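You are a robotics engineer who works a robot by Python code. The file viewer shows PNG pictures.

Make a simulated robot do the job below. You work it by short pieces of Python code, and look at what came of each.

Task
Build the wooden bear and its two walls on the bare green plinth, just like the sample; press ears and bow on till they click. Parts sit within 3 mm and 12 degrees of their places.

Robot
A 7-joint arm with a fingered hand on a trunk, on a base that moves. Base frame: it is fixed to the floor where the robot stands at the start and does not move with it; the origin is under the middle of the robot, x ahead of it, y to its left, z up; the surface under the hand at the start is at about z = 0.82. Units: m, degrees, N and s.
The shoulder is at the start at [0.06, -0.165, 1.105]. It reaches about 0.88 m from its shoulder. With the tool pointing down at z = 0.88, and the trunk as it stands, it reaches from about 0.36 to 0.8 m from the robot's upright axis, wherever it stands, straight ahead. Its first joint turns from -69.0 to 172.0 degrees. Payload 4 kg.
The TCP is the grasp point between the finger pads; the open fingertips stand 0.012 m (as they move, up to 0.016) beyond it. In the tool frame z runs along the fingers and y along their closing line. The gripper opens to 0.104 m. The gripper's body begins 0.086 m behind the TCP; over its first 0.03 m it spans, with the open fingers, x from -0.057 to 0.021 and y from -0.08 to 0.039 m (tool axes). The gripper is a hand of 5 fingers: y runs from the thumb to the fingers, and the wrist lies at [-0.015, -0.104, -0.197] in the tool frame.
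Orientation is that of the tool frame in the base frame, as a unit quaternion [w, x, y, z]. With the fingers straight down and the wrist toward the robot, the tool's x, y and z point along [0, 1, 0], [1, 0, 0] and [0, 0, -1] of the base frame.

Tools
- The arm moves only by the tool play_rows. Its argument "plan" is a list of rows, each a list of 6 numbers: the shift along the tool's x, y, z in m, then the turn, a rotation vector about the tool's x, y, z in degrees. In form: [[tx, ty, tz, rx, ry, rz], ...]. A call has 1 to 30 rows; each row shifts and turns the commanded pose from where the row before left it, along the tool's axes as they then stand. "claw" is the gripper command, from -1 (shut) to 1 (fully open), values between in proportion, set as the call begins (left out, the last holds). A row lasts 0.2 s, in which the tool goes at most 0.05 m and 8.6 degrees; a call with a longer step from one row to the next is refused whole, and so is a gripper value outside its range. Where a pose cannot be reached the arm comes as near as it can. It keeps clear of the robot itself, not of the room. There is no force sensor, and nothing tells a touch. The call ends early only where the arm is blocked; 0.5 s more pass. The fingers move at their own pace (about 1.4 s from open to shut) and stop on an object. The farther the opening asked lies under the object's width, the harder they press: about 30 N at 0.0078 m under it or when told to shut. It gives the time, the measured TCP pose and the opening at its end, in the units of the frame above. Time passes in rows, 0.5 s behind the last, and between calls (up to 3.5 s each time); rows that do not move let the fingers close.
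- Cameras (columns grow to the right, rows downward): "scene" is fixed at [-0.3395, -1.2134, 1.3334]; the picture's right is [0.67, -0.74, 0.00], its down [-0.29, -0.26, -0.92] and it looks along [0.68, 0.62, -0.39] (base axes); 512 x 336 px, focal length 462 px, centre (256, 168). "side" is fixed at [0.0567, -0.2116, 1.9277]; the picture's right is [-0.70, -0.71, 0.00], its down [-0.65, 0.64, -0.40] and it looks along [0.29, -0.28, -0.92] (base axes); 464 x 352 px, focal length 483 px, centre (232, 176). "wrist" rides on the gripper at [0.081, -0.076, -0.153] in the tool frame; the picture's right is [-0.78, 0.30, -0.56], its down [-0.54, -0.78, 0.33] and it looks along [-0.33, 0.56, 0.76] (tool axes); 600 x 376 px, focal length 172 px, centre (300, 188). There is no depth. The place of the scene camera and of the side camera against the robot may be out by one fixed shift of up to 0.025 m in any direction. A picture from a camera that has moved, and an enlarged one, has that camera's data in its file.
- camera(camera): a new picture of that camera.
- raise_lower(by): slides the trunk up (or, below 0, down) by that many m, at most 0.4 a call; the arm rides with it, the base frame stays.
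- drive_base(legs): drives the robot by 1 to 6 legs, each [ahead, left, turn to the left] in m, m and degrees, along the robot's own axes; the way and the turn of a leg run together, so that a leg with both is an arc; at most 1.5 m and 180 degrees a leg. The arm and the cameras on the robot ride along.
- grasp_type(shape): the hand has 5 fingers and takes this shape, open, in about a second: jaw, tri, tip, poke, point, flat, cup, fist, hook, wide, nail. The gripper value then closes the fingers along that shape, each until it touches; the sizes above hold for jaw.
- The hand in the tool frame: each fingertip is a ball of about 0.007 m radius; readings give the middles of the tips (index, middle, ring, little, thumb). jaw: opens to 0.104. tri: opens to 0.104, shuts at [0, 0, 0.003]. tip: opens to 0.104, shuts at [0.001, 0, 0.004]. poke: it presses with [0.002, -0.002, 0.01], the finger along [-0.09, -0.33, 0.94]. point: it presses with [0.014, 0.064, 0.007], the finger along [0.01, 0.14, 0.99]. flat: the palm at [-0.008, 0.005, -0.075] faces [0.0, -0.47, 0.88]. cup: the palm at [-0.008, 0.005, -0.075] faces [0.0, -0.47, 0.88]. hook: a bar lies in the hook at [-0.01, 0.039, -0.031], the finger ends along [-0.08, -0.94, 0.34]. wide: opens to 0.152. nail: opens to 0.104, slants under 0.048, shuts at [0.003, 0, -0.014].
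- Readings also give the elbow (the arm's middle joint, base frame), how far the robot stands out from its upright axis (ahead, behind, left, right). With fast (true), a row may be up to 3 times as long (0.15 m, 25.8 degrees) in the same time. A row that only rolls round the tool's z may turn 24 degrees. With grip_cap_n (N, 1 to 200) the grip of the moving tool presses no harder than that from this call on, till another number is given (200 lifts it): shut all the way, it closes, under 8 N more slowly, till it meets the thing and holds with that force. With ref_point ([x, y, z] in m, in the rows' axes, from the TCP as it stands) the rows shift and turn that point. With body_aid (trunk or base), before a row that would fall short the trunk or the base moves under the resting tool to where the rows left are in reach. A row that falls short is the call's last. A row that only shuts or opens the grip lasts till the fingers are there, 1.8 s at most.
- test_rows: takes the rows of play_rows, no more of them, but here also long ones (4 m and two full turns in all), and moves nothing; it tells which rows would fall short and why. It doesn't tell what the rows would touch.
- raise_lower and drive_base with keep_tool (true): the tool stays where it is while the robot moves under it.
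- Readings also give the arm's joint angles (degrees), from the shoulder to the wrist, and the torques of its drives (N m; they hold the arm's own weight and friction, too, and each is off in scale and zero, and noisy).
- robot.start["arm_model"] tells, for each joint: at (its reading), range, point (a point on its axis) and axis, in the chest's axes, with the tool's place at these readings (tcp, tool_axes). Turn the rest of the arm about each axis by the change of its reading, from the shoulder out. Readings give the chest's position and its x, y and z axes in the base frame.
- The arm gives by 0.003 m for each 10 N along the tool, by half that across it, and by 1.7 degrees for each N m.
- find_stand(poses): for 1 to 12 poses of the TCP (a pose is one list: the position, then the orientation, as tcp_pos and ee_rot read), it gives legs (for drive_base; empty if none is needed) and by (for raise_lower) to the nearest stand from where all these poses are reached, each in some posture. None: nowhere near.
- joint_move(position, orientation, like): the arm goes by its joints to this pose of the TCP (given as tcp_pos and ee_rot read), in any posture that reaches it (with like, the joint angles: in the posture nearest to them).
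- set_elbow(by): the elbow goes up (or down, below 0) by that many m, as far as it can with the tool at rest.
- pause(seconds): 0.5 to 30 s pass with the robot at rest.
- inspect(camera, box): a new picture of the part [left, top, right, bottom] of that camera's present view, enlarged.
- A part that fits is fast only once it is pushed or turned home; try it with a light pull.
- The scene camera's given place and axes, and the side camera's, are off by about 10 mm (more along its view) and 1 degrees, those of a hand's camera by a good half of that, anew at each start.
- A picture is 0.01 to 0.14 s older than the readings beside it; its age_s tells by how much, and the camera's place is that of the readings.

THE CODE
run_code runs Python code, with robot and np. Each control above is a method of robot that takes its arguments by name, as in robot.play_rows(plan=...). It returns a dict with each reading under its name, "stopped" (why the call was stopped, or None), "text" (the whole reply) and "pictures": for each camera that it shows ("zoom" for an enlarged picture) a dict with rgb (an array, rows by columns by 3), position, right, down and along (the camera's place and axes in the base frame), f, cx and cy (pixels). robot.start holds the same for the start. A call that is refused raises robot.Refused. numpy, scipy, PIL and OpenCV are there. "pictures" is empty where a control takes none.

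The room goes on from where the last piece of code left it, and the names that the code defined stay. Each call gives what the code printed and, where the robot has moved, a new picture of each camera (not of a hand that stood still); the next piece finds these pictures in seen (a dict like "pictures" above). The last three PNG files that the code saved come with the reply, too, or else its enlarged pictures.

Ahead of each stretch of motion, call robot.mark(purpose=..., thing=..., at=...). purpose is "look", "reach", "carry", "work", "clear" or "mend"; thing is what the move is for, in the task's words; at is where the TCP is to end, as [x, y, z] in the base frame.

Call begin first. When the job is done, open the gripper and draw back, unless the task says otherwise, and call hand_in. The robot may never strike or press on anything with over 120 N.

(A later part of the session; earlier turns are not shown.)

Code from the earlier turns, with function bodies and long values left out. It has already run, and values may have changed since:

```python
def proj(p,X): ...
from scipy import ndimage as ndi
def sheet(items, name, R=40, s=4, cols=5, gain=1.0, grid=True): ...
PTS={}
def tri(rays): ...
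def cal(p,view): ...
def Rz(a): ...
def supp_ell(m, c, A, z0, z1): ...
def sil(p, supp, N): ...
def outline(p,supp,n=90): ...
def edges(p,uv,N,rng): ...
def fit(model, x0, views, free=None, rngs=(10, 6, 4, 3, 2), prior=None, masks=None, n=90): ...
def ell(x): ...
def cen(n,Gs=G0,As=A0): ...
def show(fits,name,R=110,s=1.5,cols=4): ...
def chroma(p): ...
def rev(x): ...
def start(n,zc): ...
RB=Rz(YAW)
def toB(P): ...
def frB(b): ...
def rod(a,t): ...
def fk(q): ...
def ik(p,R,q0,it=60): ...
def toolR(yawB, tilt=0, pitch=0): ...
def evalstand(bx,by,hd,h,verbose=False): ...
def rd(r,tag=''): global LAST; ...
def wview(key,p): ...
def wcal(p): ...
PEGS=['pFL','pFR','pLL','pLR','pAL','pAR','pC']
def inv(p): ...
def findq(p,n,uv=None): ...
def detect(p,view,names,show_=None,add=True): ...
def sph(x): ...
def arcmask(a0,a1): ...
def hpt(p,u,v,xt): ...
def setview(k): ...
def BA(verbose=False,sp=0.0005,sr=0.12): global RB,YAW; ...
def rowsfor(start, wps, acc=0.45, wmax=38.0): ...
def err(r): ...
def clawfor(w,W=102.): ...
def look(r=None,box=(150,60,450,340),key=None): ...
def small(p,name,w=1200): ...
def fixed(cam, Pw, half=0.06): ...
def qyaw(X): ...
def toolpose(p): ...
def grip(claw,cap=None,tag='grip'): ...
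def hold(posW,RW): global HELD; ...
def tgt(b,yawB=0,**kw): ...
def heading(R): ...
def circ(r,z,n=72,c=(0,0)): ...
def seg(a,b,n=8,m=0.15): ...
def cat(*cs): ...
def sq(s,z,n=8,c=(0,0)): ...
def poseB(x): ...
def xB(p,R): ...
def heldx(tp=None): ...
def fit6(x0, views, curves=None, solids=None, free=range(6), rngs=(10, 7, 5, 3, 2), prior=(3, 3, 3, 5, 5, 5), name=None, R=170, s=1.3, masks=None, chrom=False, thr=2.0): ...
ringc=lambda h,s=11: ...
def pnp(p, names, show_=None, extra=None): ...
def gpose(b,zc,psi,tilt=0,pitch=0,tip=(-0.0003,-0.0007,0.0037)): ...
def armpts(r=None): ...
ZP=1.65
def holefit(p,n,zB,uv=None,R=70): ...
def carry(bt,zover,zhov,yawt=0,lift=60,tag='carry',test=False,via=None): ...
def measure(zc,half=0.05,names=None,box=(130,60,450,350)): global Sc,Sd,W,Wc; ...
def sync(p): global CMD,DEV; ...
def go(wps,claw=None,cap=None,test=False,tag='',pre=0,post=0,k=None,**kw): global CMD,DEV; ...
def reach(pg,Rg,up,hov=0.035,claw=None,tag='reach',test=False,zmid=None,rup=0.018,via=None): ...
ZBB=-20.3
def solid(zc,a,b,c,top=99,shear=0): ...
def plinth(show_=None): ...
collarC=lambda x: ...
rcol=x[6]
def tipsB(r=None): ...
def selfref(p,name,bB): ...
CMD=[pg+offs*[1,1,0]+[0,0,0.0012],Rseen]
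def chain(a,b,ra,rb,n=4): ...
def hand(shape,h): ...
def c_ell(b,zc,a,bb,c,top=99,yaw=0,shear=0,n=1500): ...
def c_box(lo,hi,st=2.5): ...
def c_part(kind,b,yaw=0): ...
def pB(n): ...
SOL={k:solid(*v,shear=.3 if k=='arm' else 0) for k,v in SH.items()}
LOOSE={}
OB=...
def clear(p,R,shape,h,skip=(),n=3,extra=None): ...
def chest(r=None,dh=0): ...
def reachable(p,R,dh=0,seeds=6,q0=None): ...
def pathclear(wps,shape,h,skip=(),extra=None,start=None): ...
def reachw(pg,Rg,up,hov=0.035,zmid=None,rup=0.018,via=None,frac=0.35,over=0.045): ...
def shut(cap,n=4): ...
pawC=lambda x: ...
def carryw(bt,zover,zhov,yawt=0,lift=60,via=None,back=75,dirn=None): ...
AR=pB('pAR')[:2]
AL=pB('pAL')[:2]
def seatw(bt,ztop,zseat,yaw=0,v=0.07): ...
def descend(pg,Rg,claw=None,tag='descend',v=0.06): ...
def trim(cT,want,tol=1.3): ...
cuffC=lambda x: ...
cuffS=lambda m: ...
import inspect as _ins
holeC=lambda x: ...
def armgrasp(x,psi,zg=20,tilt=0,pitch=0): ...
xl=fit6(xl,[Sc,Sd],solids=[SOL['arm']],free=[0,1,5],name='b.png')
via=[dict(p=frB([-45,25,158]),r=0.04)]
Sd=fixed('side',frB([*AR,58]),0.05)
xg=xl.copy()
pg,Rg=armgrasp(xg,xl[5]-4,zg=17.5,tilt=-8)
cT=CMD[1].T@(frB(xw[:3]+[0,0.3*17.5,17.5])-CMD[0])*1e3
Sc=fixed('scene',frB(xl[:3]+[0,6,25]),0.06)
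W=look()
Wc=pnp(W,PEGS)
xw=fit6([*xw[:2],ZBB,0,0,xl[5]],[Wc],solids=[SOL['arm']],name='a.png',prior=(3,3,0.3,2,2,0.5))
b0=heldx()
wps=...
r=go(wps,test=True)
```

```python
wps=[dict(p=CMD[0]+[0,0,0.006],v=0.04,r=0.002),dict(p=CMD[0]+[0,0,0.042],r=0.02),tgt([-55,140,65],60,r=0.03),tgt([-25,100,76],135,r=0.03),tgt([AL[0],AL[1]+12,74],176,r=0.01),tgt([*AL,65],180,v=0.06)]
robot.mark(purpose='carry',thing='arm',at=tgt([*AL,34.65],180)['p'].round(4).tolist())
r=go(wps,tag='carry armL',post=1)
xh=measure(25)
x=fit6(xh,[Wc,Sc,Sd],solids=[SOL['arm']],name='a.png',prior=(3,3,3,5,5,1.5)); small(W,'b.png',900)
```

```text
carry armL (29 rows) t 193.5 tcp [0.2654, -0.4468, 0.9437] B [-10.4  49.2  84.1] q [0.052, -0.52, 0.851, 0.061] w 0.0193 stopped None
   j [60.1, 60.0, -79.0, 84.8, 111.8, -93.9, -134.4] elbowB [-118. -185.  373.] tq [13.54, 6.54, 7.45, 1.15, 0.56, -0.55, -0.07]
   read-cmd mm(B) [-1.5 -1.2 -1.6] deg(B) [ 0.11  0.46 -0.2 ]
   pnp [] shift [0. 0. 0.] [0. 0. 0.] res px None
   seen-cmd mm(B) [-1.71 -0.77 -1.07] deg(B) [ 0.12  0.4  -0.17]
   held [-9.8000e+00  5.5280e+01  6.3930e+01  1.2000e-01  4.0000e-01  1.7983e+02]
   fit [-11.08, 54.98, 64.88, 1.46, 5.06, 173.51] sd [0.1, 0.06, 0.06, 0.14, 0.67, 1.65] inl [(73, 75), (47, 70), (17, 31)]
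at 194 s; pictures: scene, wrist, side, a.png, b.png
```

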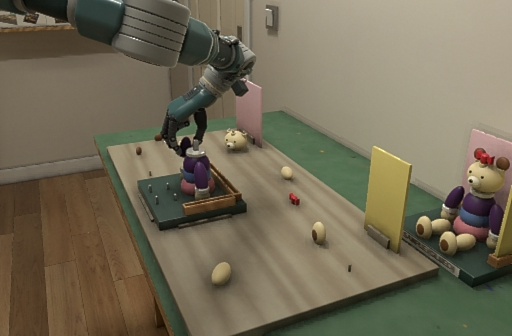

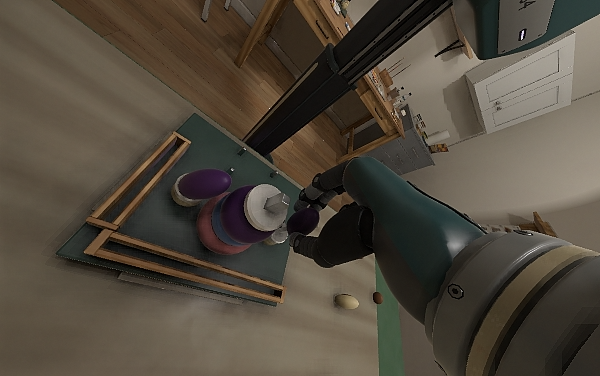

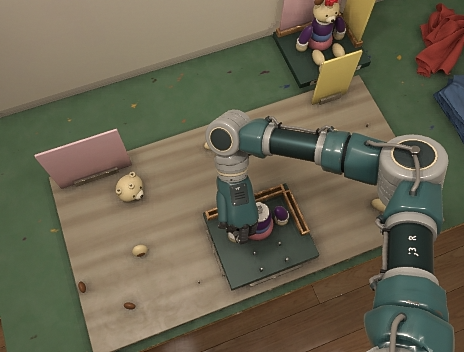

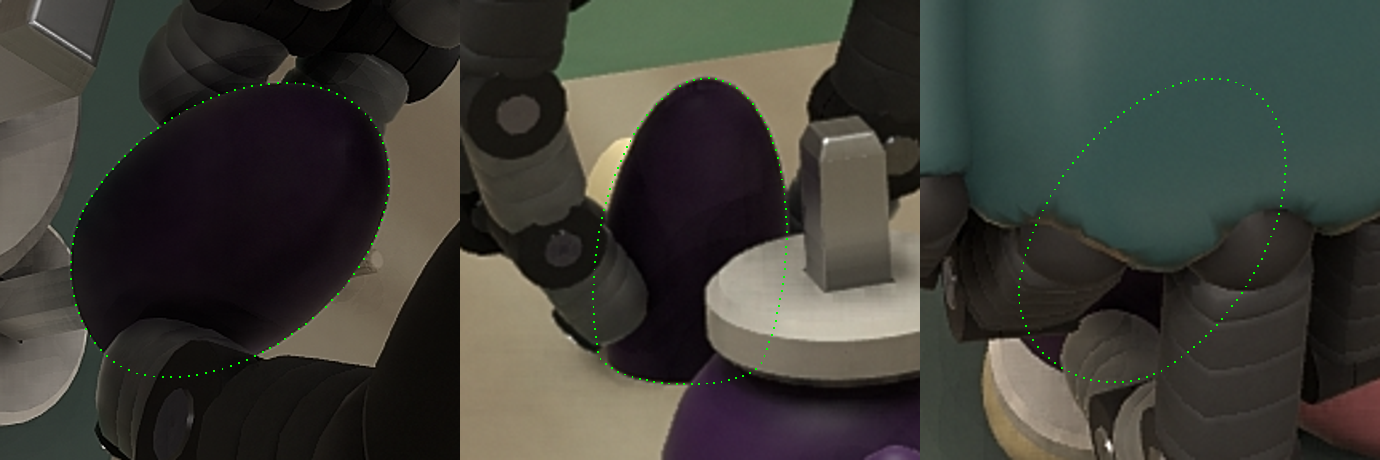

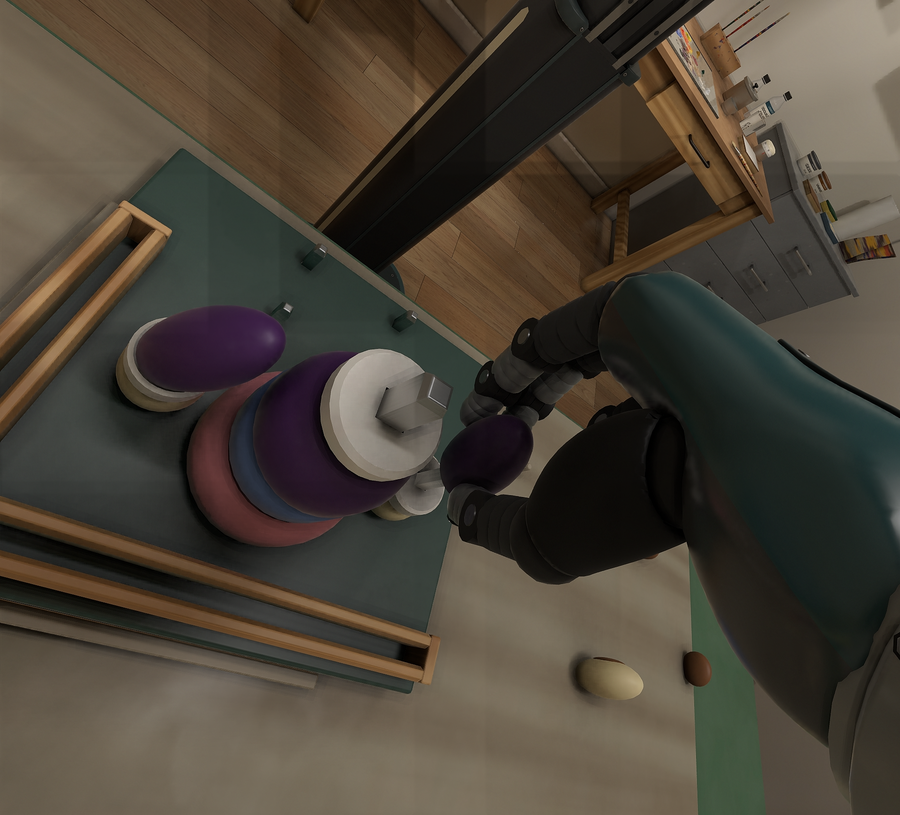

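```python
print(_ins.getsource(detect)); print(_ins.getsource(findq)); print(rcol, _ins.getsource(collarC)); print({n:pB(n).round(2) for n in PEGS})
sheet([(W,*proj(Wc,PTS[n]),n,[proj(Wc,PTS[n])]) for n in ['pC','pFL','pFR','pLR','pAL']],'a.png',R=40,s=4,cols=5)
```

```text
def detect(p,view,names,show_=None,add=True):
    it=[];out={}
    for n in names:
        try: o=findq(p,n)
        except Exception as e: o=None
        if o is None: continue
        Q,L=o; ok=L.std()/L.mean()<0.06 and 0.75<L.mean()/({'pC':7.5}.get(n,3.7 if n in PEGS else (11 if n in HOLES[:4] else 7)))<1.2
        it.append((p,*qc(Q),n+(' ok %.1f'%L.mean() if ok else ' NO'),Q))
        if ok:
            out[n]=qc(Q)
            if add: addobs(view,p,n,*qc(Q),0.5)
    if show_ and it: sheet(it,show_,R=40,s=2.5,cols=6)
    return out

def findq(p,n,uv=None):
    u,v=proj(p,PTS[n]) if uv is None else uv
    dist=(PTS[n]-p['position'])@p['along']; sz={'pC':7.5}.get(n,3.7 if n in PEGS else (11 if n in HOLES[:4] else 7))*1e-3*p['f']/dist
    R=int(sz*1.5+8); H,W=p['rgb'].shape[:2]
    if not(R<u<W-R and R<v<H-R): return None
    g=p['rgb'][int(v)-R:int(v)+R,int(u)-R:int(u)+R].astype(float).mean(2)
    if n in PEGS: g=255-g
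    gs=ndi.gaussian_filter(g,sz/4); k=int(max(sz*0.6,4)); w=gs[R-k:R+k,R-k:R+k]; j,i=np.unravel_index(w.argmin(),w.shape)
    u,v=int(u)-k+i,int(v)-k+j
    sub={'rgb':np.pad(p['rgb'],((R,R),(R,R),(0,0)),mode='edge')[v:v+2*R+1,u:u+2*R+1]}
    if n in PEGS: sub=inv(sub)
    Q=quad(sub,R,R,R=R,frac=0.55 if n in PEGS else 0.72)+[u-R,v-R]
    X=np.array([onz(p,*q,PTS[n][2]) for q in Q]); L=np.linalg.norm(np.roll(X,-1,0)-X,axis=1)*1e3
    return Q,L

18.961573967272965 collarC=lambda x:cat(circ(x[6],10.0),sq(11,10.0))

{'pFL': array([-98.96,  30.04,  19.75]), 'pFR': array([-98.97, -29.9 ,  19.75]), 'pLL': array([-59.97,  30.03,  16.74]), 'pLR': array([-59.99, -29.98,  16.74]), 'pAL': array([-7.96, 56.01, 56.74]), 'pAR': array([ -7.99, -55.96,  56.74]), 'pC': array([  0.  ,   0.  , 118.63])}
at 194 s; pictures: a.png
```

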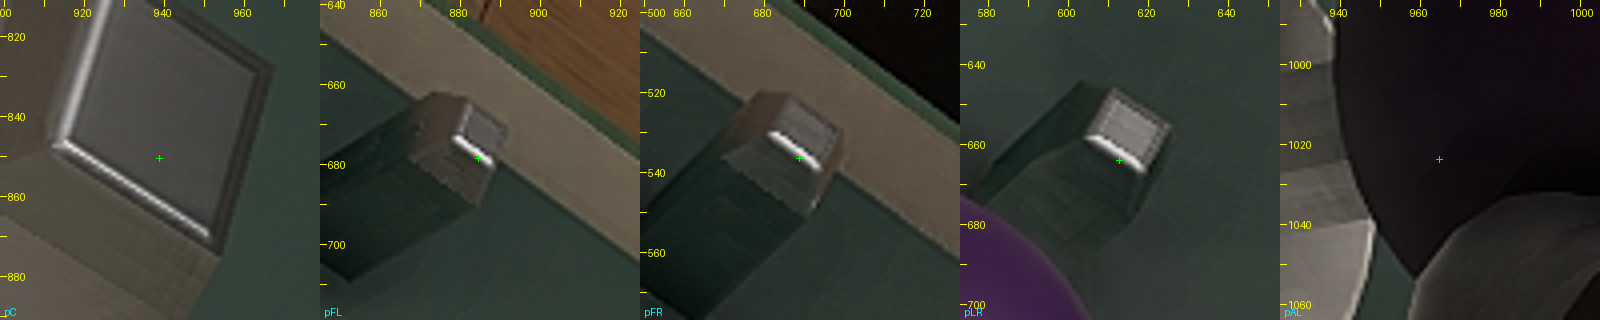

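```python
def pegfit(p,names,name=None,rngs=(9,6,4,2,2)):
    # centres of peg tops from their square edges, tolerant of shading
    out={}; it=[]
    for n in names:
        s_=7.5 if n=='pC' else 3.7; b=pB(n); u,v=proj(p,PTS[n]); H,Wd=p['rgb'].shape[:2]
        if not(30<u<Wd-30 and 30<v<H-30): continue
        X,T=sq(s_,0,10); X=np.array([frB(b+q) for q in X]); uv=proj(p,X); d=proj(p,X+1e-4*T@RB.T)-uv; d/=np.linalg.norm(d,axis=1,keepdims=True); N=np.c_[d[:,1],-d[:,0]]
        g=ndi.gaussian_filter(p['rgb'][int(v)-70:int(v)+70,int(u)-70:int(u)+70].astype(float).mean(2),0.8) if 70<u<Wd-70 and 70<v<H-70 else None
        if g is None: continue
        gy,gx=np.gradient(g); o=np.array([int(u)-70,int(v)-70])+0.5; rg=int(2.5e-3*p['f']/((PTS[n]-p['position'])@p['along']))+2; best=(-1,0,0)
        for du in np.arange(-rg,rg+.1,.5):
            for dv in np.arange(-rg,rg+.1,.5):
                q=(uv-o+[du,dv])[:,::-1].T; e=np.abs(ndi.map_coordinates(gx,q,order=1)*N[:,0]+ndi.map_coordinates(gy,q,order=1)*N[:,1])
                sc=np.sqrt(np.minimum(e,6).reshape(4,-1).mean(1)).sum()
                if sc>best[0]: best=(sc,du,dv)
        out[n]=np.array([u+best[1],v+best[2]]); it.append((p,u,v,'%s %.1f'%(n,best[0]),uv+best[1:]))
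    if name and it: sheet(it,name,R=40,s=3.5,cols=5)
    return out
ex={'pC':np.array([940,837.]),'pFL':np.array([885,671.5]),'pFR':np.array([689.7,529.7]),'pLR':np.array([615.2,656.5])}
Wc=pnp(W,[],extra=ex); sync(Wc); xh=heldx(); print(xh.round(2))
x=fit6(xh,[Wc,Sc],solids=[SOL['arm']],name='a.png',prior=(3,3,3,4,4,1.0))
x=fit6(x,[Wc,Sc],solids=[SOL['arm']],name='a.png',prior=(3,3,3,4,4,0.5),rngs=(4,3,2,2))
```

```text
pnp ['pC', 'pFL', 'pFR', 'pLR'] shift [ 1.73 -0.41  0.13] [-0.09  0.    0.05] res px 0.61
   seen-cmd mm(B) [2.03 0.41 0.07] deg(B) [-0.01 -0.04 -0.1 ]
[-7.7400e+00  5.5680e+01  6.4000e+01  1.1000e-01  3.6000e-01  1.7973e+02]
   fit [-9.17, 56.2, 63.48, 0.54, 1.46, 179.71] sd [0.08, 0.07, 0.1, 0.11, 0.28, 0.57] inl [(70, 76), (30, 70)]
   fit [-9.17, 56.2, 63.48, 0.55, 1.47, 179.7] sd [0.08, 0.07, 0.09, 0.11, 0.2, 0.3] inl [(70, 76), (30, 71)]
at 194 s; pictures: a.png
```

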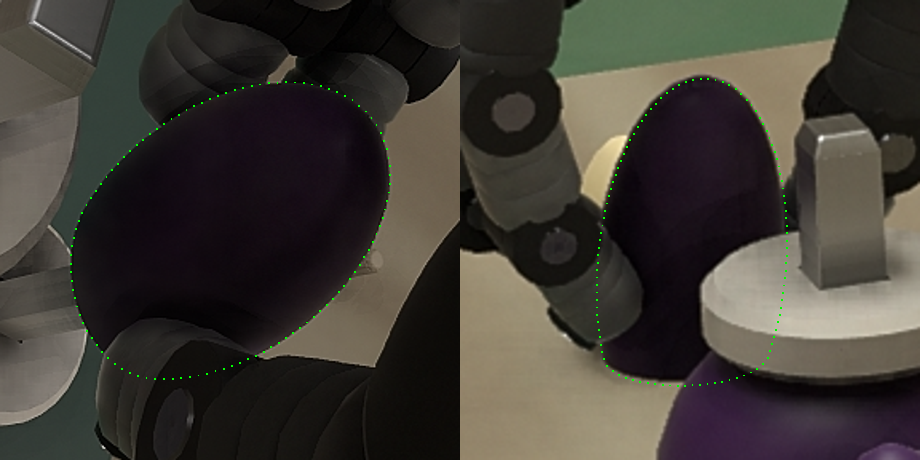

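```python
def purple(p,d=4):
    # keep outline points with the part's colour just inside and something else just outside
    f=ndi.gaussian_filter(p['rgb'].astype(float),(1.2,1.2,0))
    def m(uv,N):
        g=lambda q:np.stack([ndi.map_coordinates(f[...,k],q[:,::-1].T,order=1) for k in range(3)],1)
        isp=lambda c:(c[:,0]>c[:,1]*1.25)&(c[:,2]>c[:,1]*1.2)
        return isp(g(uv-N*(d+4)))&~isp(g(uv+N*(d+2)))
    return m
x0=x.copy(); x0[2]+=0.8
x=fit6(x0,[Wc,Sc],solids=[SOL['arm']],name='a.png',prior=(3,3,3,4,4,0.7),rngs=(6,4,3,2,2),masks=[None,purple(Sc)])
xs=fit6(x,[Sc],solids=[SOL['arm']],prior=(3,0.2,3,0.3,4,0.3),rngs=(6,4,3,2,2),masks=[purple(Sc)],name='b.png')
```

```text
fit [-9.18, 56.22, 63.43, 0.51, 1.44, 179.69] sd [0.08, 0.07, 0.1, 0.11, 0.23, 0.41] inl [(69, 76), (30, 54)]
   fit [-9.1, 56.23, 63.98, 0.6, 0.8, 179.68] sd [0.19, 0.12, 0.14, 0.26, 0.33, 0.18] inl [(52, 54)]
at 194 s; pictures: a.png, b.png
```

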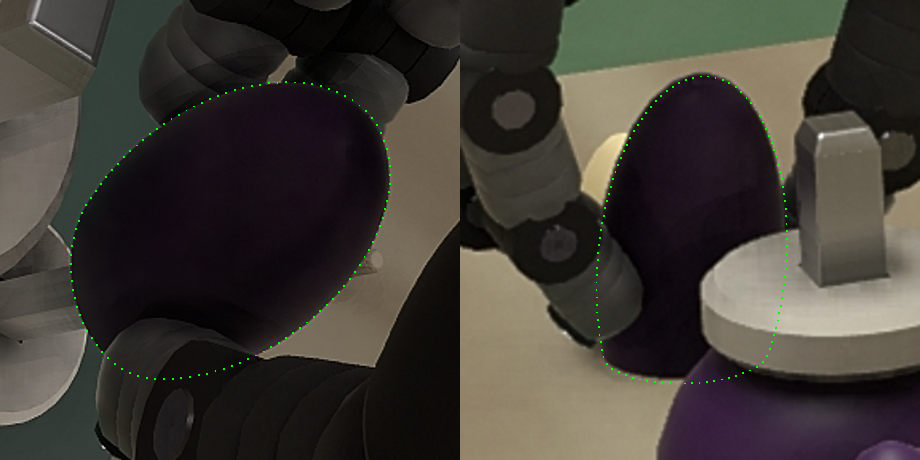

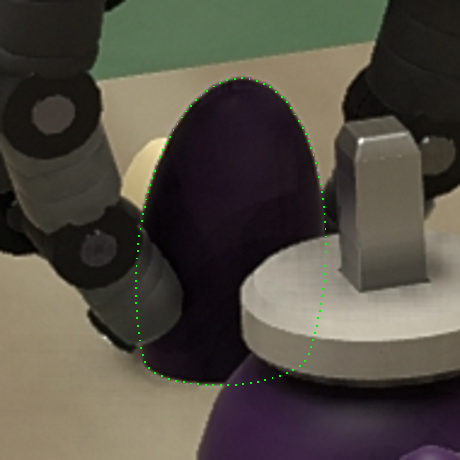

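```python
x=np.array([-9.2,56.0,63.9,0.55,1.2,179.7]); hold(*poseB(x))
r=go([tgt([*AL,59.6],180,v=0.03)],tag='centre')
W=look(); ex=pegfit(W,['pC','pFL','pFR','pLR'],'b.png'); Wc=pnp(W,[],extra=ex); sync(Wc); xh=heldx(); print(xh.round(2))
Sc=fixed('scene',frB(xh[:3]+[0,0,25]),0.05)
x=fit6(xh,[Wc],solids=[SOL['arm']],prior=(3,3,0.2,1,1,0.3),rngs=(6,4,3,2,2))
xs=fit6(xh,[Sc],solids=[SOL['arm']],prior=(3,0.2,3,0.3,1,0.3),rngs=(6,4,3,2,2),masks=[purple(Sc)],name='a.png')
```

```text
centre (2 rows) t 194.2 tcp [0.2693, -0.4464, 0.941] B [-7.  51.1 81.4] q [0.057, -0.521, 0.85, 0.051] w 0.0193 stopped None
   j [59.9, 60.0, -79.1, 85.2, 110.8, -92.9, -134.2] elbowB [-120. -185.  370.] tq [13.26, 6.47, 7.68, 0.94, 0.55, -0.49, -0.05]
   read-cmd mm(B) [0.8 0.8 0.9] deg(B) [ 0.35  0.03 -0.17]
   pnp ['pC', 'pFL', 'pFR', 'pLR'] shift [ 0.55  0.41 -0.29] [0.12 0.1  0.06] res px 0.41
   seen-cmd mm(B) [0.71 1.28 0.71] deg(B) [ 0.38  0.21 -0.12]
[ -7.32  57.43  60.35   0.38   0.21 179.88]
   fit [-7.21, 57.42, 60.29, 0.61, 0.86, 179.88] sd [0.09, 0.11, 0.17, 0.11, 0.18, 0.18] inl [(72, 76)]
   fit [-6.7, 57.44, 60.2, 0.44, -0.17, 179.86] sd [0.17, 0.12, 0.13, 0.21, 0.3, 0.18] inl [(45, 49)]
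at 194 s; pictures: scene, wrist, side, b.png, a.png
```

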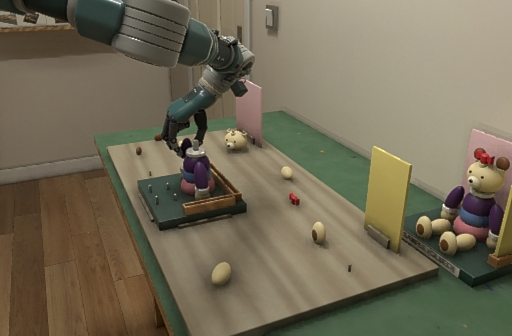

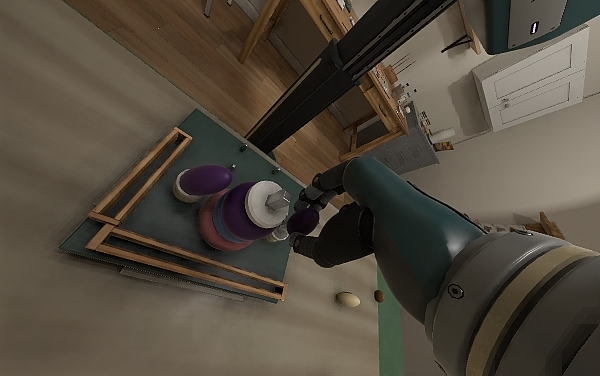

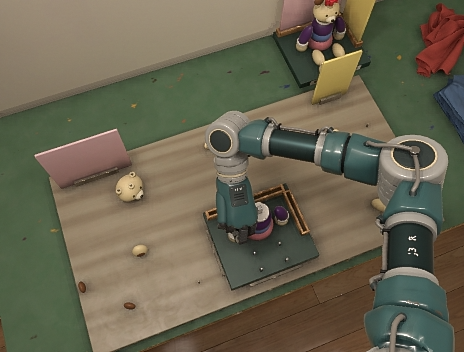

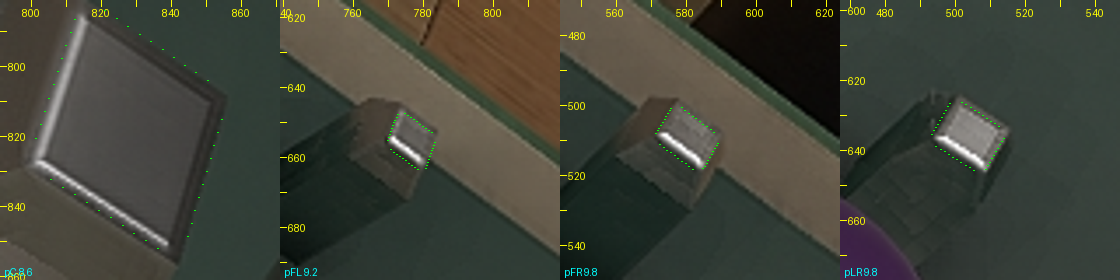

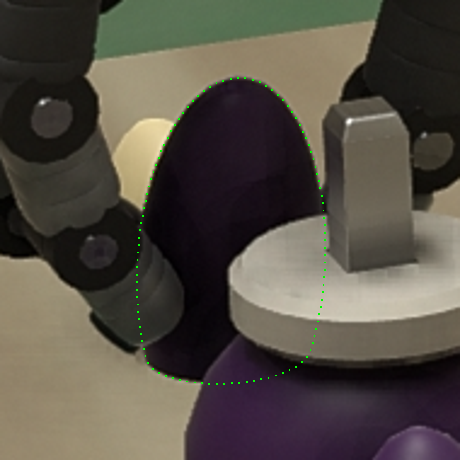

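```python
x=np.array([-7.1,57.35,60.25,0.5,0.4,179.9]); hold(*poseB(x))
r=go(seatw(AL,56.9,35.2,180),tag='seat armL',k=0.0)
W=look(); ex=pegfit(W,['pC','pFL','pFR','pLR']); Wc=pnp(W,[],extra=ex); sync(Wc); xh=heldx(); print(xh.round(2))
Sc=fixed('scene',frB(xh[:3]+[0,0,25]),0.06)
x=fit6(xh,[Wc],solids=[SOL['arm']],prior=(3,3,1,2,2,0.3),rngs=(6,4,3,2,2),name='a.png'); small(Sc,'b.png')
```

```text
seat armL (6 rows) t 195.9 tcp [0.2673, -0.4484, 0.9163] B [-8.1 48.5 56.7] q [0.054, -0.525, 0.848, 0.044] w 0.0193 stopped None
   j [57.9, 58.6, -79.7, 83.3, 108.8, -91.2, -135.7] elbowB [-118. -180.  363.] tq [13.71, 6.63, 7.64, 1.14, 0.47, -0.58, -0.14]
   read-cmd mm(B) [ 0.  -1.9  0.5] deg(B) [-0.28 -0.27  0.33]
   pnp ['pC', 'pFL', 'pFR', 'pLR'] shift [0.8  1.1  0.03] [0.03 0.08 0.19] res px 1.09
   seen-cmd mm(B) [-0.12 -0.72  0.76] deg(B) [-0.34 -0.1   0.25]
[-8.0700e+00  5.5170e+01  3.5930e+01 -3.4000e-01 -1.0000e-01 -1.7975e+02]
   fit [-8.22, 55.42, 35.83, 0.0, 0.34, -179.75] sd [0.13, 0.3, 0.39, 0.17, 0.32, 0.18] inl [(44, 48)]
at 196 s; pictures: scene, wrist, side, a.png, b.png
```

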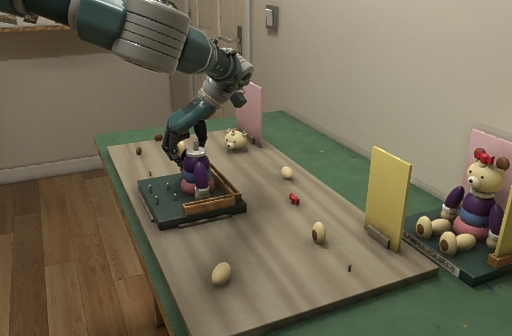

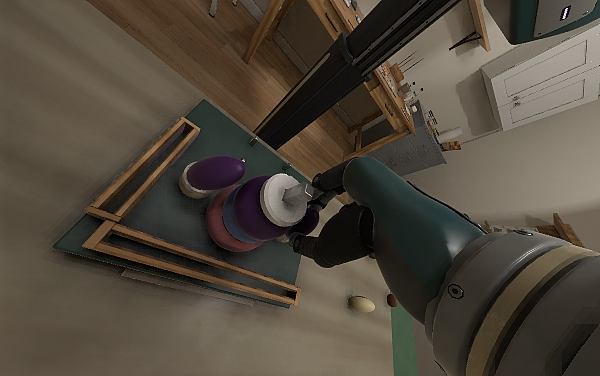

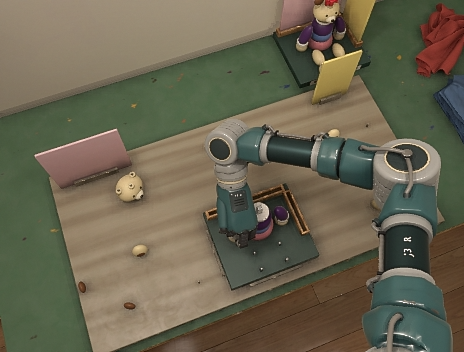

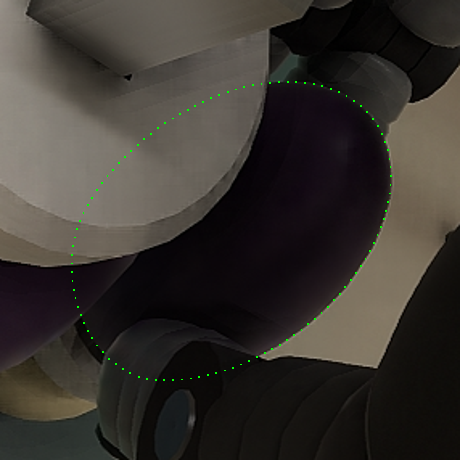

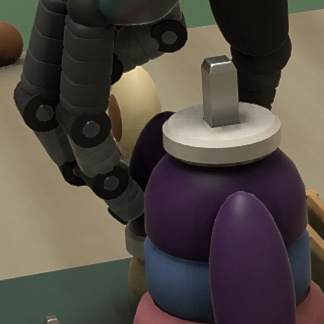

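```python
robot.mark(purpose='clear',thing='arm',at=(CMD[0]+[0,0,0.05]).round(4).tolist())
r=grip(clawfor(46))
OB['ArmL']=c_part('arm',[*AL,34.65],180)
FL,FR,LL,LR=[pB(n)[:2] for n in('pFL','pFR','pLL','pLR')]
fL={'FootL':c_part('foot',[*FL,ZP])}; fR={'FootR':c_part('foot',[*FR,ZP])}; lL={'LegL':c_part('leg',[*LL,ZP])}; lR={'LegR':c_part('leg',[*LR,ZP])}
def show_(tag,p_,R_,shape,h,skip=(),extra=None,dhs=(0,0.08)):
    print(tag,[(d,k) for d,k,_ in clear(p_,R_,shape,h,skip=skip,extra=extra)],*[reachable(p_,R_,dh)[:3] for dh in dhs])
for ps in(0,180):
    show_('pick footL %d'%ps,*gpose(LOOSE['footL'][1],ZBB+19,ps),'tri',26,skip=('footL',))
    for pt in (0,10,-10): show_('place footL %d pitch %d'%(ps,pt),*gpose(FL,ZP+19,ps,0,pt),'tri',21,skip=('pFL',))
show_('place footR 0',*gpose(FR,ZP+19,0),'tri',21,skip=('pFR',),extra=fL)
for ps,tl in((-90,0),(-90,-6),(-90,-12),(90,-20),(90,-30)):
    for shp in('tri','tip'):
        show_('legL %s %d %d'%(shp,ps,tl),*gpose(LL,ZP+12.5,ps,tl),shp,23,skip=('pLL',),extra={**fL,**fR})
        show_('legR %s %d %d'%(shp,ps,tl),*gpose(LR,ZP+12.5,ps,tl),shp,23,skip=('pLR',),extra={**fL,**fR,**lL})
```

```text
grip t 197.6 tcp [0.267, -0.4473, 0.9165] B [-8.8 49.4 56.9] q [0.054, -0.525, 0.848, 0.044] w 0.046 stopped None
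   j [57.9, 58.5, -79.7, 83.1, 108.7, -91.2, -135.8] elbowB [-116. -181.  365.] tq [14.01, 7.41, 7.62, 1.0, 0.57, -0.54, -0.12]
   read-cmd mm(B) [-0.5 -0.3 -0.1] deg(B) [ 0.07 -0.17  0.08]
   tips [[9.7, 30.0, 4.1], [-9.6, 30.3, 4.7], [-24.7, -7.4, -55.7], [-36.3, -8.8, -61.7], [-0.2, -31.4, 3.1]]
pick footL 0 [(11.4, 'board'), (71.1, 'head'), (76.5, 'ear2')] ([42.0, 33.0, -72.0, 95.0, 13.0, -80.0, 87.0], np.float64(0.0), 35) ([32.0, 26.0, -64.0, 82.0, 3.0, -70.0, 83.0], np.float64(0.0), 45)
place footL 0 pitch 0 [(5.2, 'pLL'), (11.4, 'plinth'), (21.6, 'body')] ([-32.0, 37.0, -4.0, 133.0, -1.0, -70.0, 55.0], np.float64(0.1), 11) ([-11.0, 60.0, -43.0, 119.0, -9.0, -63.0, 93.0], np.float64(0.0), 25)
place footL 0 pitch 10 [(9.1, 'plinth'), (9.6, 'pLL'), (28.9, 'body')] ([-38.0, 22.0, 1.0, 133.0, -15.0, -57.0, 46.0], np.float64(0.1), 11) ([-34.0, 34.0, -13.0, 118.0, -26.0, -51.0, 71.0], np.float64(0.0), 26)
place footL 0 pitch -10 [(1.5, 'pLL'), (7.7, 'plinth'), (15.4, 'body')] ([34.0, 77.0, -83.0, 131.0, 17.0, -66.0, 99.0], np.float64(0.1), 13) ([-1.0, 64.0, -49.0, 118.0, 9.0, -62.0, 88.0], np.float64(0.0), 26)
pick footL 180 [(11.4, 'board'), (64.7, 'pw'), (67.6, 'ear2')] ([71.0, 12.0, -111.0, 33.0, 126.0, -89.0, -141.0], np.float64(0.0), 26) ([60.0, -2.0, -94.0, 2.0, 108.0, -93.0, -156.0], np.float64(25.5), 0)
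place footL 180 pitch 0 [(8.3, 'pLL'), (11.8, 'plinth'), (31.6, 'pC')] ([59.0, 63.0, -93.0, 100.0, 103.0, -82.0, -126.0], np.float64(0.0), 33) ([48.0, 56.0, -89.0, 88.0, 98.0, -78.0, -131.0], np.float64(0.0), 37)
place footL 180 pitch 10 [(3.8, 'pLL'), (8.3, 'plinth'), (14.7, 'pC')] ([70.0, 58.0, -110.0, 90.0, 117.0, -83.0, -134.0], np.float64(0.0), 32) ([55.0, 51.0, -99.0, 77.0, 111.0, -82.0, -140.0], np.float64(0.0), 32)
place footL 180 pitch -10 [(8.9, 'plinth'), (10.1, 'pLL'), (29.6, 'board')] ([53.0, 67.0, -87.0, 109.0, 91.0, -77.0, -118.0], np.float64(0.0), 35) ([47.0, 60.0, -90.0, 98.0, 87.0, -70.0, -123.0], np.float64(0.0), 45)
place footR 0 [(5.1, 'pLR'), (11.4, 'plinth'), (21.4, 'body')] ([20.0, 86.0, -80.0, 132.0, -5.0, -60.0, 112.0], np.float64(0.1), 12) ([-39.0, 37.0, -0.0, 118.0, -2.0, -50.0, 55.0], np.float64(0.0), 26)
legL tri -90 0 [(3.9, 'FootL'), (5.1, 'plinth'), (6.5, 'body')] ([2.0, -13.0, 12.0, 110.0, -53.0, -108.0, 84.0], np.float64(0.1), 7) ([-2.0, -6.0, 7.0, 98.0, -42.0, -104.0, 99.0], np.float64(0.1), 11)
legR tri -90 0 [(3.9, 'FootR'), (5.0, 'plinth'), (9.3, 'slotS')] ([-0.0, -10.0, 19.0, 113.0, -49.0, -105.0, 78.0], np.float64(0.1), 10) ([-4.0, -3.0, 13.0, 101.0, -39.0, -100.0, 94.0], np.float64(0.1), 15)
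legL tip -90 0 [(3.9, 'FootL'), (5.0, 'plinth'), (13.0, 'pLR')] ([2.0, -13.0, 12.0, 110.0, -53.0, -108.0, 84.0], np.float64(0.1), 7) ([-2.0, -6.0, 7.0, 98.0, -42.0, -104.0, 99.0], np.float64(0.1), 11)
legR tip -90 0 [(3.9, 'FootR'), (5.0, 'plinth'), (9.3, 'slotS')] ([-0.0, -10.0, 19.0, 113.0, -49.0, -105.0, 78.0], np.float64(0.1), 10) ([-4.0, -3.0, 13.0, 101.0, -39.0, -100.0, 94.0], np.float64(0.1), 15)
legL tri -90 -6 [(4.2, 'plinth'), (5.8, 'body'), (8.6, 'FootL')] ([6.0, -16.0, 17.0, 106.0, -57.0, -109.0, 77.0], np.float64(0.1), 6) ([36.0, 46.0, -74.0, 94.0, 45.0, -105.0, 162.0], np.float64(0.0), 10)
legR tri -90 -6 [(4.2, 'plinth'), (8.6, 'FootR'), (8.9, 'slotS')] ([5.0, -13.0, 24.0, 109.0, -54.0, -106.0, 71.0], np.float64(0.1), 9) ([-0.0, -6.0, 18.0, 97.0, -43.0, -102.0, 87.0], np.float64(0.1), 13)
legL tip -90 -6 [(4.9, 'plinth'), (8.6, 'FootL'), (10.6, 'body')] ([6.0, -16.0, 17.0, 106.0, -57.0, -109.0, 77.0], np.float64(0.1), 6) ([2.0, -8.0, 11.0, 94.0, -45.0, -105.0, 93.0], np.float64(0.1), 10)
legR tip -90 -6 [(4.8, 'plinth'), (8.6, 'FootR'), (9.2, 'slotS')] ([5.0, -13.0, 24.0, 109.0, -54.0, -106.0, 71.0], np.float64(0.1), 9) ([-0.0, -6.0, 18.0, 97.0, -42.0, -102.0, 87.0], np.float64(0.1), 13)
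legL tri -90 -12 [(1.3, 'body'), (3.4, 'plinth'), (13.2, 'FootL')] ([11.0, -19.0, 22.0, 102.0, -62.0, -110.0, 71.0], np.float64(0.1), 4) ([41.0, 46.0, -80.0, 90.0, 53.0, -104.0, 159.0], np.float64(0.0), 11)
legR tri -90 -12 [(3.3, 'plinth'), (4.5, 'body'), (8.7, 'slotS')] ([51.0, 61.0, -86.0, 105.0, 61.0, -105.0, 159.0], np.float64(0.0), 10) ([5.0, -8.0, 23.0, 93.0, -48.0, -103.0, 80.0], np.float64(0.1), 12)
legL tip -90 -12 [(1.3, 'body'), (4.7, 'plinth'), (12.8, 'pLR')] ([66.0, 52.0, -103.0, 102.0, 70.0, -101.0, 167.0], np.float64(0.0), 5) ([7.0, -11.0, 16.0, 90.0, -50.0, -106.0, 86.0], np.float64(0.1), 9)
legR tip -90 -12 [(4.5, 'body'), (4.6, 'plinth'), (9.1, 'slotS')] ([59.0, 61.0, -97.0, 105.0, 65.0, -101.0, 161.0], np.float64(0.0), 11) ([39.0, 54.0, -80.0, 93.0, 52.0, -100.0, 155.0], np.float64(0.0), 15)
legL tri 90 -20 [(2.0, 'plinth'), (7.6, 'ArmL'), (11.1, 'body')] ([33.0, 85.0, -83.0, 117.0, 47.0, -8.0, -20.0], np.float64(0.0), 27) ([39.0, 75.0, -98.0, 104.0, -43.0, -4.0, 68.0], np.float64(0.0), 40)
legR tri 90 -20 [(-0.2, 'body'), (2.1, 'plinth'), (3.1, 'LegL')] ([-23.0, 19.0, 33.0, 113.0, 64.0, -81.0, -93.0], np.float64(0.0), 31) ([-3.0, 78.0, -53.0, 101.0, -30.0, 7.0, 47.0], np.float64(0.0), 43)
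legL tip 90 -20 [(4.4, 'plinth'), (7.6, 'ArmL'), (11.1, 'body')] ([33.0, 85.0, -83.0, 117.0, 47.0, -8.0, -20.0], np.float64(0.0), 27) ([46.0, 74.0, -106.0, 104.0, 123.0, 6.0, -96.0], np.float64(0.0), 40)
legR tip 90 -20 [(-0.2, 'body'), (3.0, 'LegL'), (4.4, 'plinth')] ([-23.0, 19.0, 33.0, 113.0, 64.0, -81.0, -93.0], np.float64(0.0), 31) ([27.0, 80.0, -87.0, 101.0, 28.0, 7.0, -6.0], np.float64(0.0), 43)
legL tri 90 -30 [(0.8, 'plinth'), (14.6, 'FootR'), (15.9, 'body')] ([-34.0, 75.0, -14.0, 120.0, 30.0, -13.0, -21.0], np.float64(0.1), 24) ([27.0, 75.0, -89.0, 106.0, 121.0, 15.0, -106.0], np.float64(0.0), 38)
legR tri 90 -30 [(0.9, 'plinth'), (2.4, 'FootL'), (2.7, 'LegL')] ([46.0, 92.0, -106.0, 116.0, -86.0, -10.0, 103.0], np.float64(0.0), 28) ([-27.0, 72.0, -27.0, 103.0, 1.0, 3.0, 3.0], np.float64(0.0), 39)
legL tip 90 -30 [(4.1, 'plinth'), (14.6, 'FootR'), (15.7, 'FootL')] ([21.0, 85.0, -77.0, 120.0, -28.0, -13.0, 45.0], np.float64(0.0), 24) ([27.0, 75.0, -89.0, 106.0, 121.0, 15.0, -106.0], np.float64(0.0), 38)
legR tip 90 -30 [(2.7, 'LegL'), (4.2, 'plinth'), (8.4, 'FootL')] ([54.0, 92.0, -113.0, 116.0, 94.0, 10.0, -77.0], np.float64(0.0), 28) ([-1.0, 79.0, -62.0, 103.0, -102.0, -11.0, 114.0], np.float64(0.0), 41)
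at 198 s; pictures: scene, wrist, side
```

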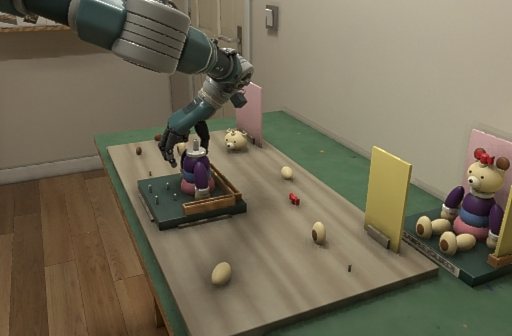

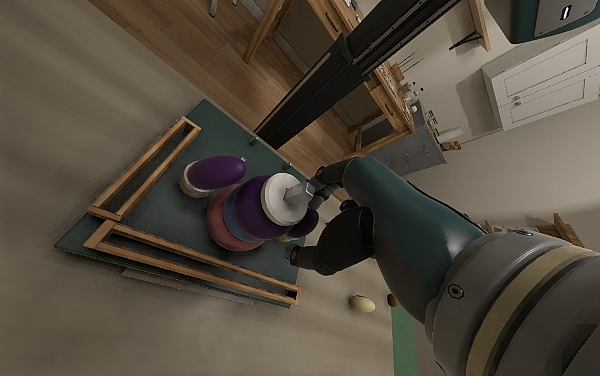

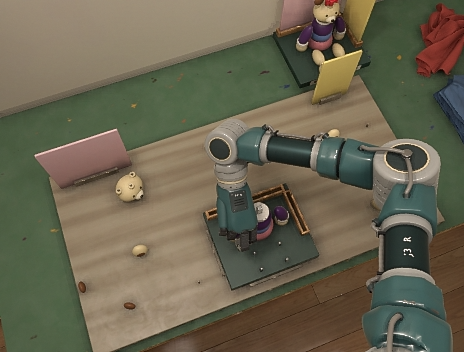

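```python
xf=LOOSE['footL'][1].copy()
Sc=fixed('scene',frB(xf[:3]+[0,0,20]),0.05); Sd=fixed('side',frB(xf[:3]+[0,0,20]),0.05)
xf=fit6(xf,[Sc,Sd],solids=[SOL['foot']],free=[0,1,5],name='a.png')
pg,Rg=gpose(xf,ZBB+18.5,180+xf[5])
wps=reachw(pg,Rg,0.06,hov=0.042,zmid=115,over=0.03,frac=0.5,rup=0.02)
pathclear(wps,'tri',30); r=go(wps,test=True)
robot.mark(purpose='reach',thing='foot',at=pg.round(4).tolist())
if 'every row' in r['text']:
    r=go(wps,tag='to footL')
    W=look(); Wc=pnp(W,[]); sync(Wc)
    xw=fit6(xf,[Wc],solids=[SOL['foot']],free=[0,1],name='b.png')
    Sc=fixed('scene',frB([*AL,58]),0.05); Sd=fixed('side',frB([*AL,58]),0.05)
    x=fit6([*AL,34.65,0,0,180],[Sd],solids=[SOL['arm']],name='c.png',prior=(.5,.5,1,1,1,5),rngs=(4,3,2,2))
```

```text
fit [39.54, 265.05, -20.3, 0.0, 0.0, 0.33] sd [0.04, 0.06, 0.6] inl [(42, 58), (76, 89)]
   path [('ArmL', (7.5, np.float64(0.0))), ('body', (14.9, np.float64(0.0))), ('CuffL', (16.7, np.float64(0.0))), ('pAL', (19.1, np.float64(0.0))), ('footL', (24.4, np.float64(10.0)))]
10 rows: every row is in reach
to footL (10 rows) t 200.1 tcp [0.3958, -0.2669, 0.9054] B [ 39.4 265.7  45.8] q [0.002, -0.552, 0.834, -0.002] w 0.0465 stopped None
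   j [66.7, 17.9, -82.6, 45.6, 102.0, -98.2, -130.4] elbowB [-67.  53. 337.] tq [20.01, 1.67, 5.97, 1.48, 0.46, -0.46, -0.1]
   read-cmd mm(B) [0.6 1.  1.9] deg(B) [ 0.07 -0.32 -0.37]
   pnp [] shift [0. 0. 0.] [0. 0. 0.] res px None
   seen-cmd mm(B) [-0.14  0.39  2.13] deg(B) [ 0.08 -0.33 -0.3 ]
   fit [37.89, 265.25, -20.3, 0.0, 0.0, 0.33] sd [0.04, 0.04] inl [(90, 90)]
   fit [-8.13, 57.0, 34.49, 1.55, -0.22, 176.44] sd [0.24, 0.16, 0.66, 0.33, 0.78, 2.55] inl [(22, 30)]
at 200 s; pictures: scene, wrist, side, a.png, b.png, c.png
```

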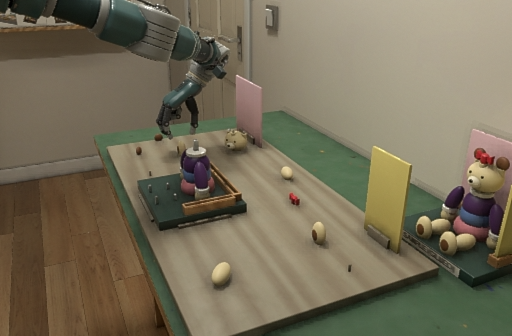

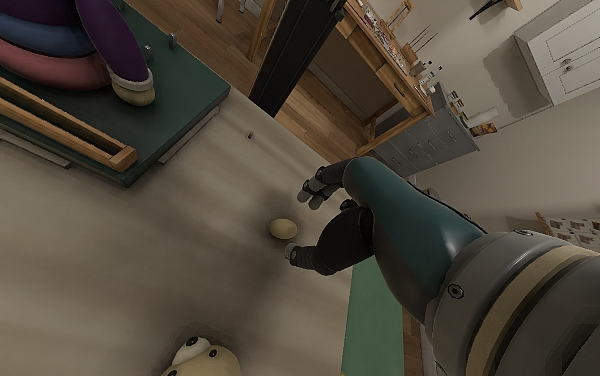

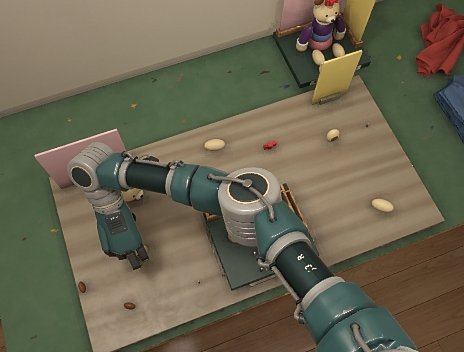

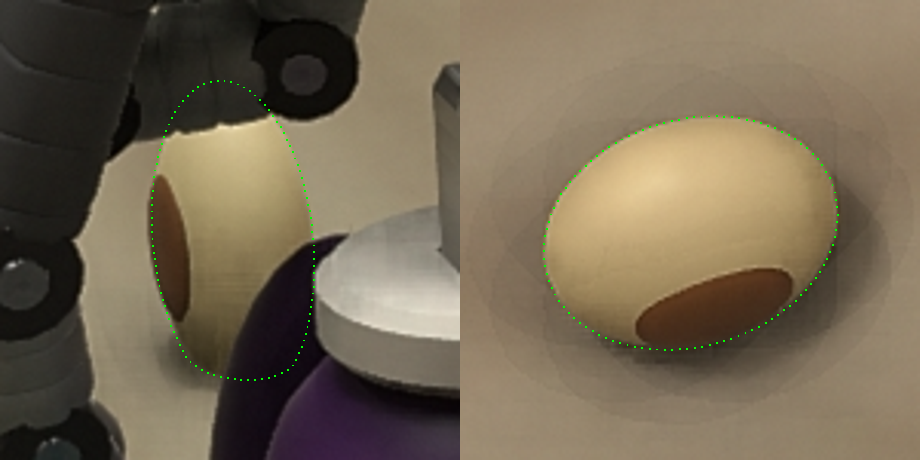

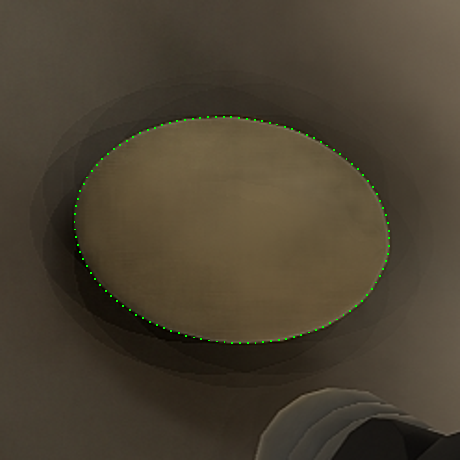

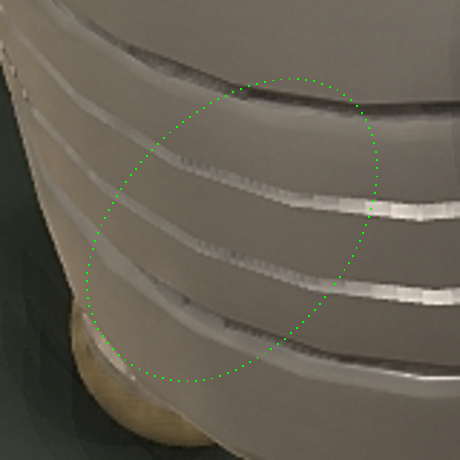

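```python
xg=xf.copy(); xg[:2]=0.8*xw[:2]+0.2*xf[:2]
pg,Rg=gpose(xg,ZBB+18.5,180+xf[5])
r=descend(pg,Rg,v=0.08,claw=clawfor(40))
W=look(); Wc=pnp(W,[]); sync(Wc)
xw=fit6(xg,[Wc],solids=[SOL['foot']],free=[0,1],name='a.png')
cT=CMD[1].T@(frB(xw[:3]+[0,0,18.5])-CMD[0])*1e3; print(cT.round(2)); print((np.array(r['fingertips'])*1e3).round(1)[[0,1,4]])
Sc=fixed('scene',frB(xf[:3]+[0,0,25]),0.06); small(Sc,'b.png',700)
```

```text
descend (5 rows) t 202.2 tcp [0.3955, -0.266, 0.8593] B [ 38.8 266.4  -0.3] q [0.002, -0.556, 0.831, -0.001] w 0.0401 stopped None
   j [63.7, 12.7, -82.9, 34.5, 99.6, -96.3, -137.6] elbowB [-81.  79. 316.] tq [19.97, 1.65, 4.88, 1.55, 0.47, -0.57, -0.08]
   read-cmd mm(B) [ 1.3  1.5 -2.2] deg(B) [ 0.13 -0.22  0.2 ]
   pnp [] shift [0. 0. 0.] [0. 0. 0.] res px None
   seen-cmd mm(B) [ 0.98  0.83 -1.61] deg(B) [ 0.14 -0.23  0.26]
   fit [37.92, 264.75, -20.3, 0.0, 0.0, 0.33] sd [0.03, 0.04] inl [(62, 87)]
[0.99 0.6  2.08]
[[  7.8  26.5   3. ]
 [ -8.6  27.6   3.5]
 [ -0.3 -28.    3.2]]
at 202 s; pictures: scene, wrist, side, a.png, b.png
```

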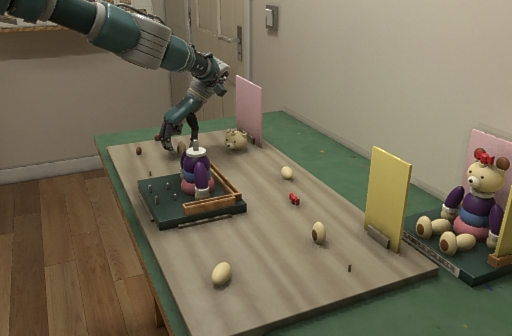

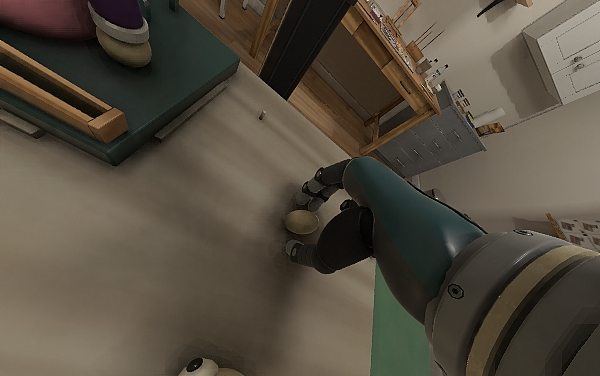

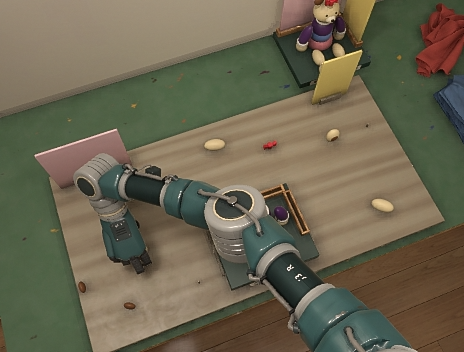

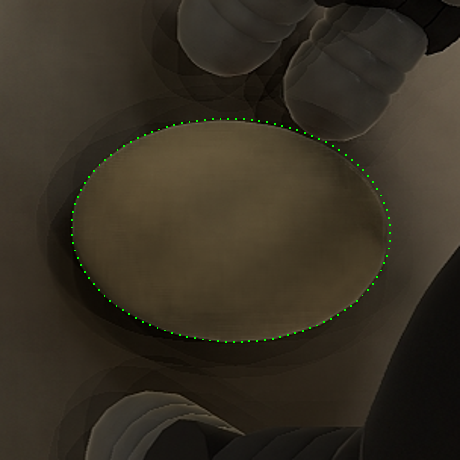

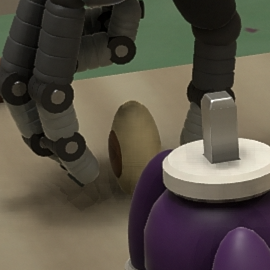

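```python
r=shut(8,4)
W=look(); Wc=pnp(W,[]); sync(Wc)
xw=fit6(xw,[Wc],solids=[SOL['foot']],name='a.png',prior=(3,3,3,2,2,3))
Sc=fixed('scene',frB(xf[:3]+[0,0,25]),0.05)
xs=fit6(xf,[Sc],solids=[SOL['foot']],name='b.png',prior=(2,.3,.5,1,3,2))
```

```text
shut t 204.3 tcp [0.3953, -0.2659, 0.8593] B [ 38.6 266.5  -0.3] q [0.002, -0.556, 0.831, -0.001] w 0.0139 stopped None
   j [63.7, 12.7, -82.9, 34.7, 99.6, -96.3, -137.5] elbowB [-81.  79. 316.] tq [20.18, 1.66, 4.75, 1.29, 0.41, -0.61, -0.1]
   read-cmd mm(B) [ 0.1  0.7 -0.5] deg(B) [-0.01  0.01 -0.06]
   tips [[8.4, 13.3, 4.7], [-9.5, 14.7, 4.0], [0.0, -15.9, 2.6]]
   pnp [] shift [0. 0. 0.] [0. 0. 0.] res px None
   seen-cmd mm(B) [-0.25  0.01  0.01] deg(B) [-0.    0.01 -0.  ]
   fit [38.31, 266.16, -21.12, 0.43, -0.15, 9.6] sd [0.37, 0.35, 1.23, 1.07, 0.72, 1.15] inl [(68, 75)]
   fit [40.46, 265.05, -20.35, 0.19, -1.3, 8.57] sd [0.17, 0.18, 0.16, 0.68, 0.36, 0.94] inl [(57, 72)]
at 204 s; pictures: scene, wrist, side, a.png, b.png
```

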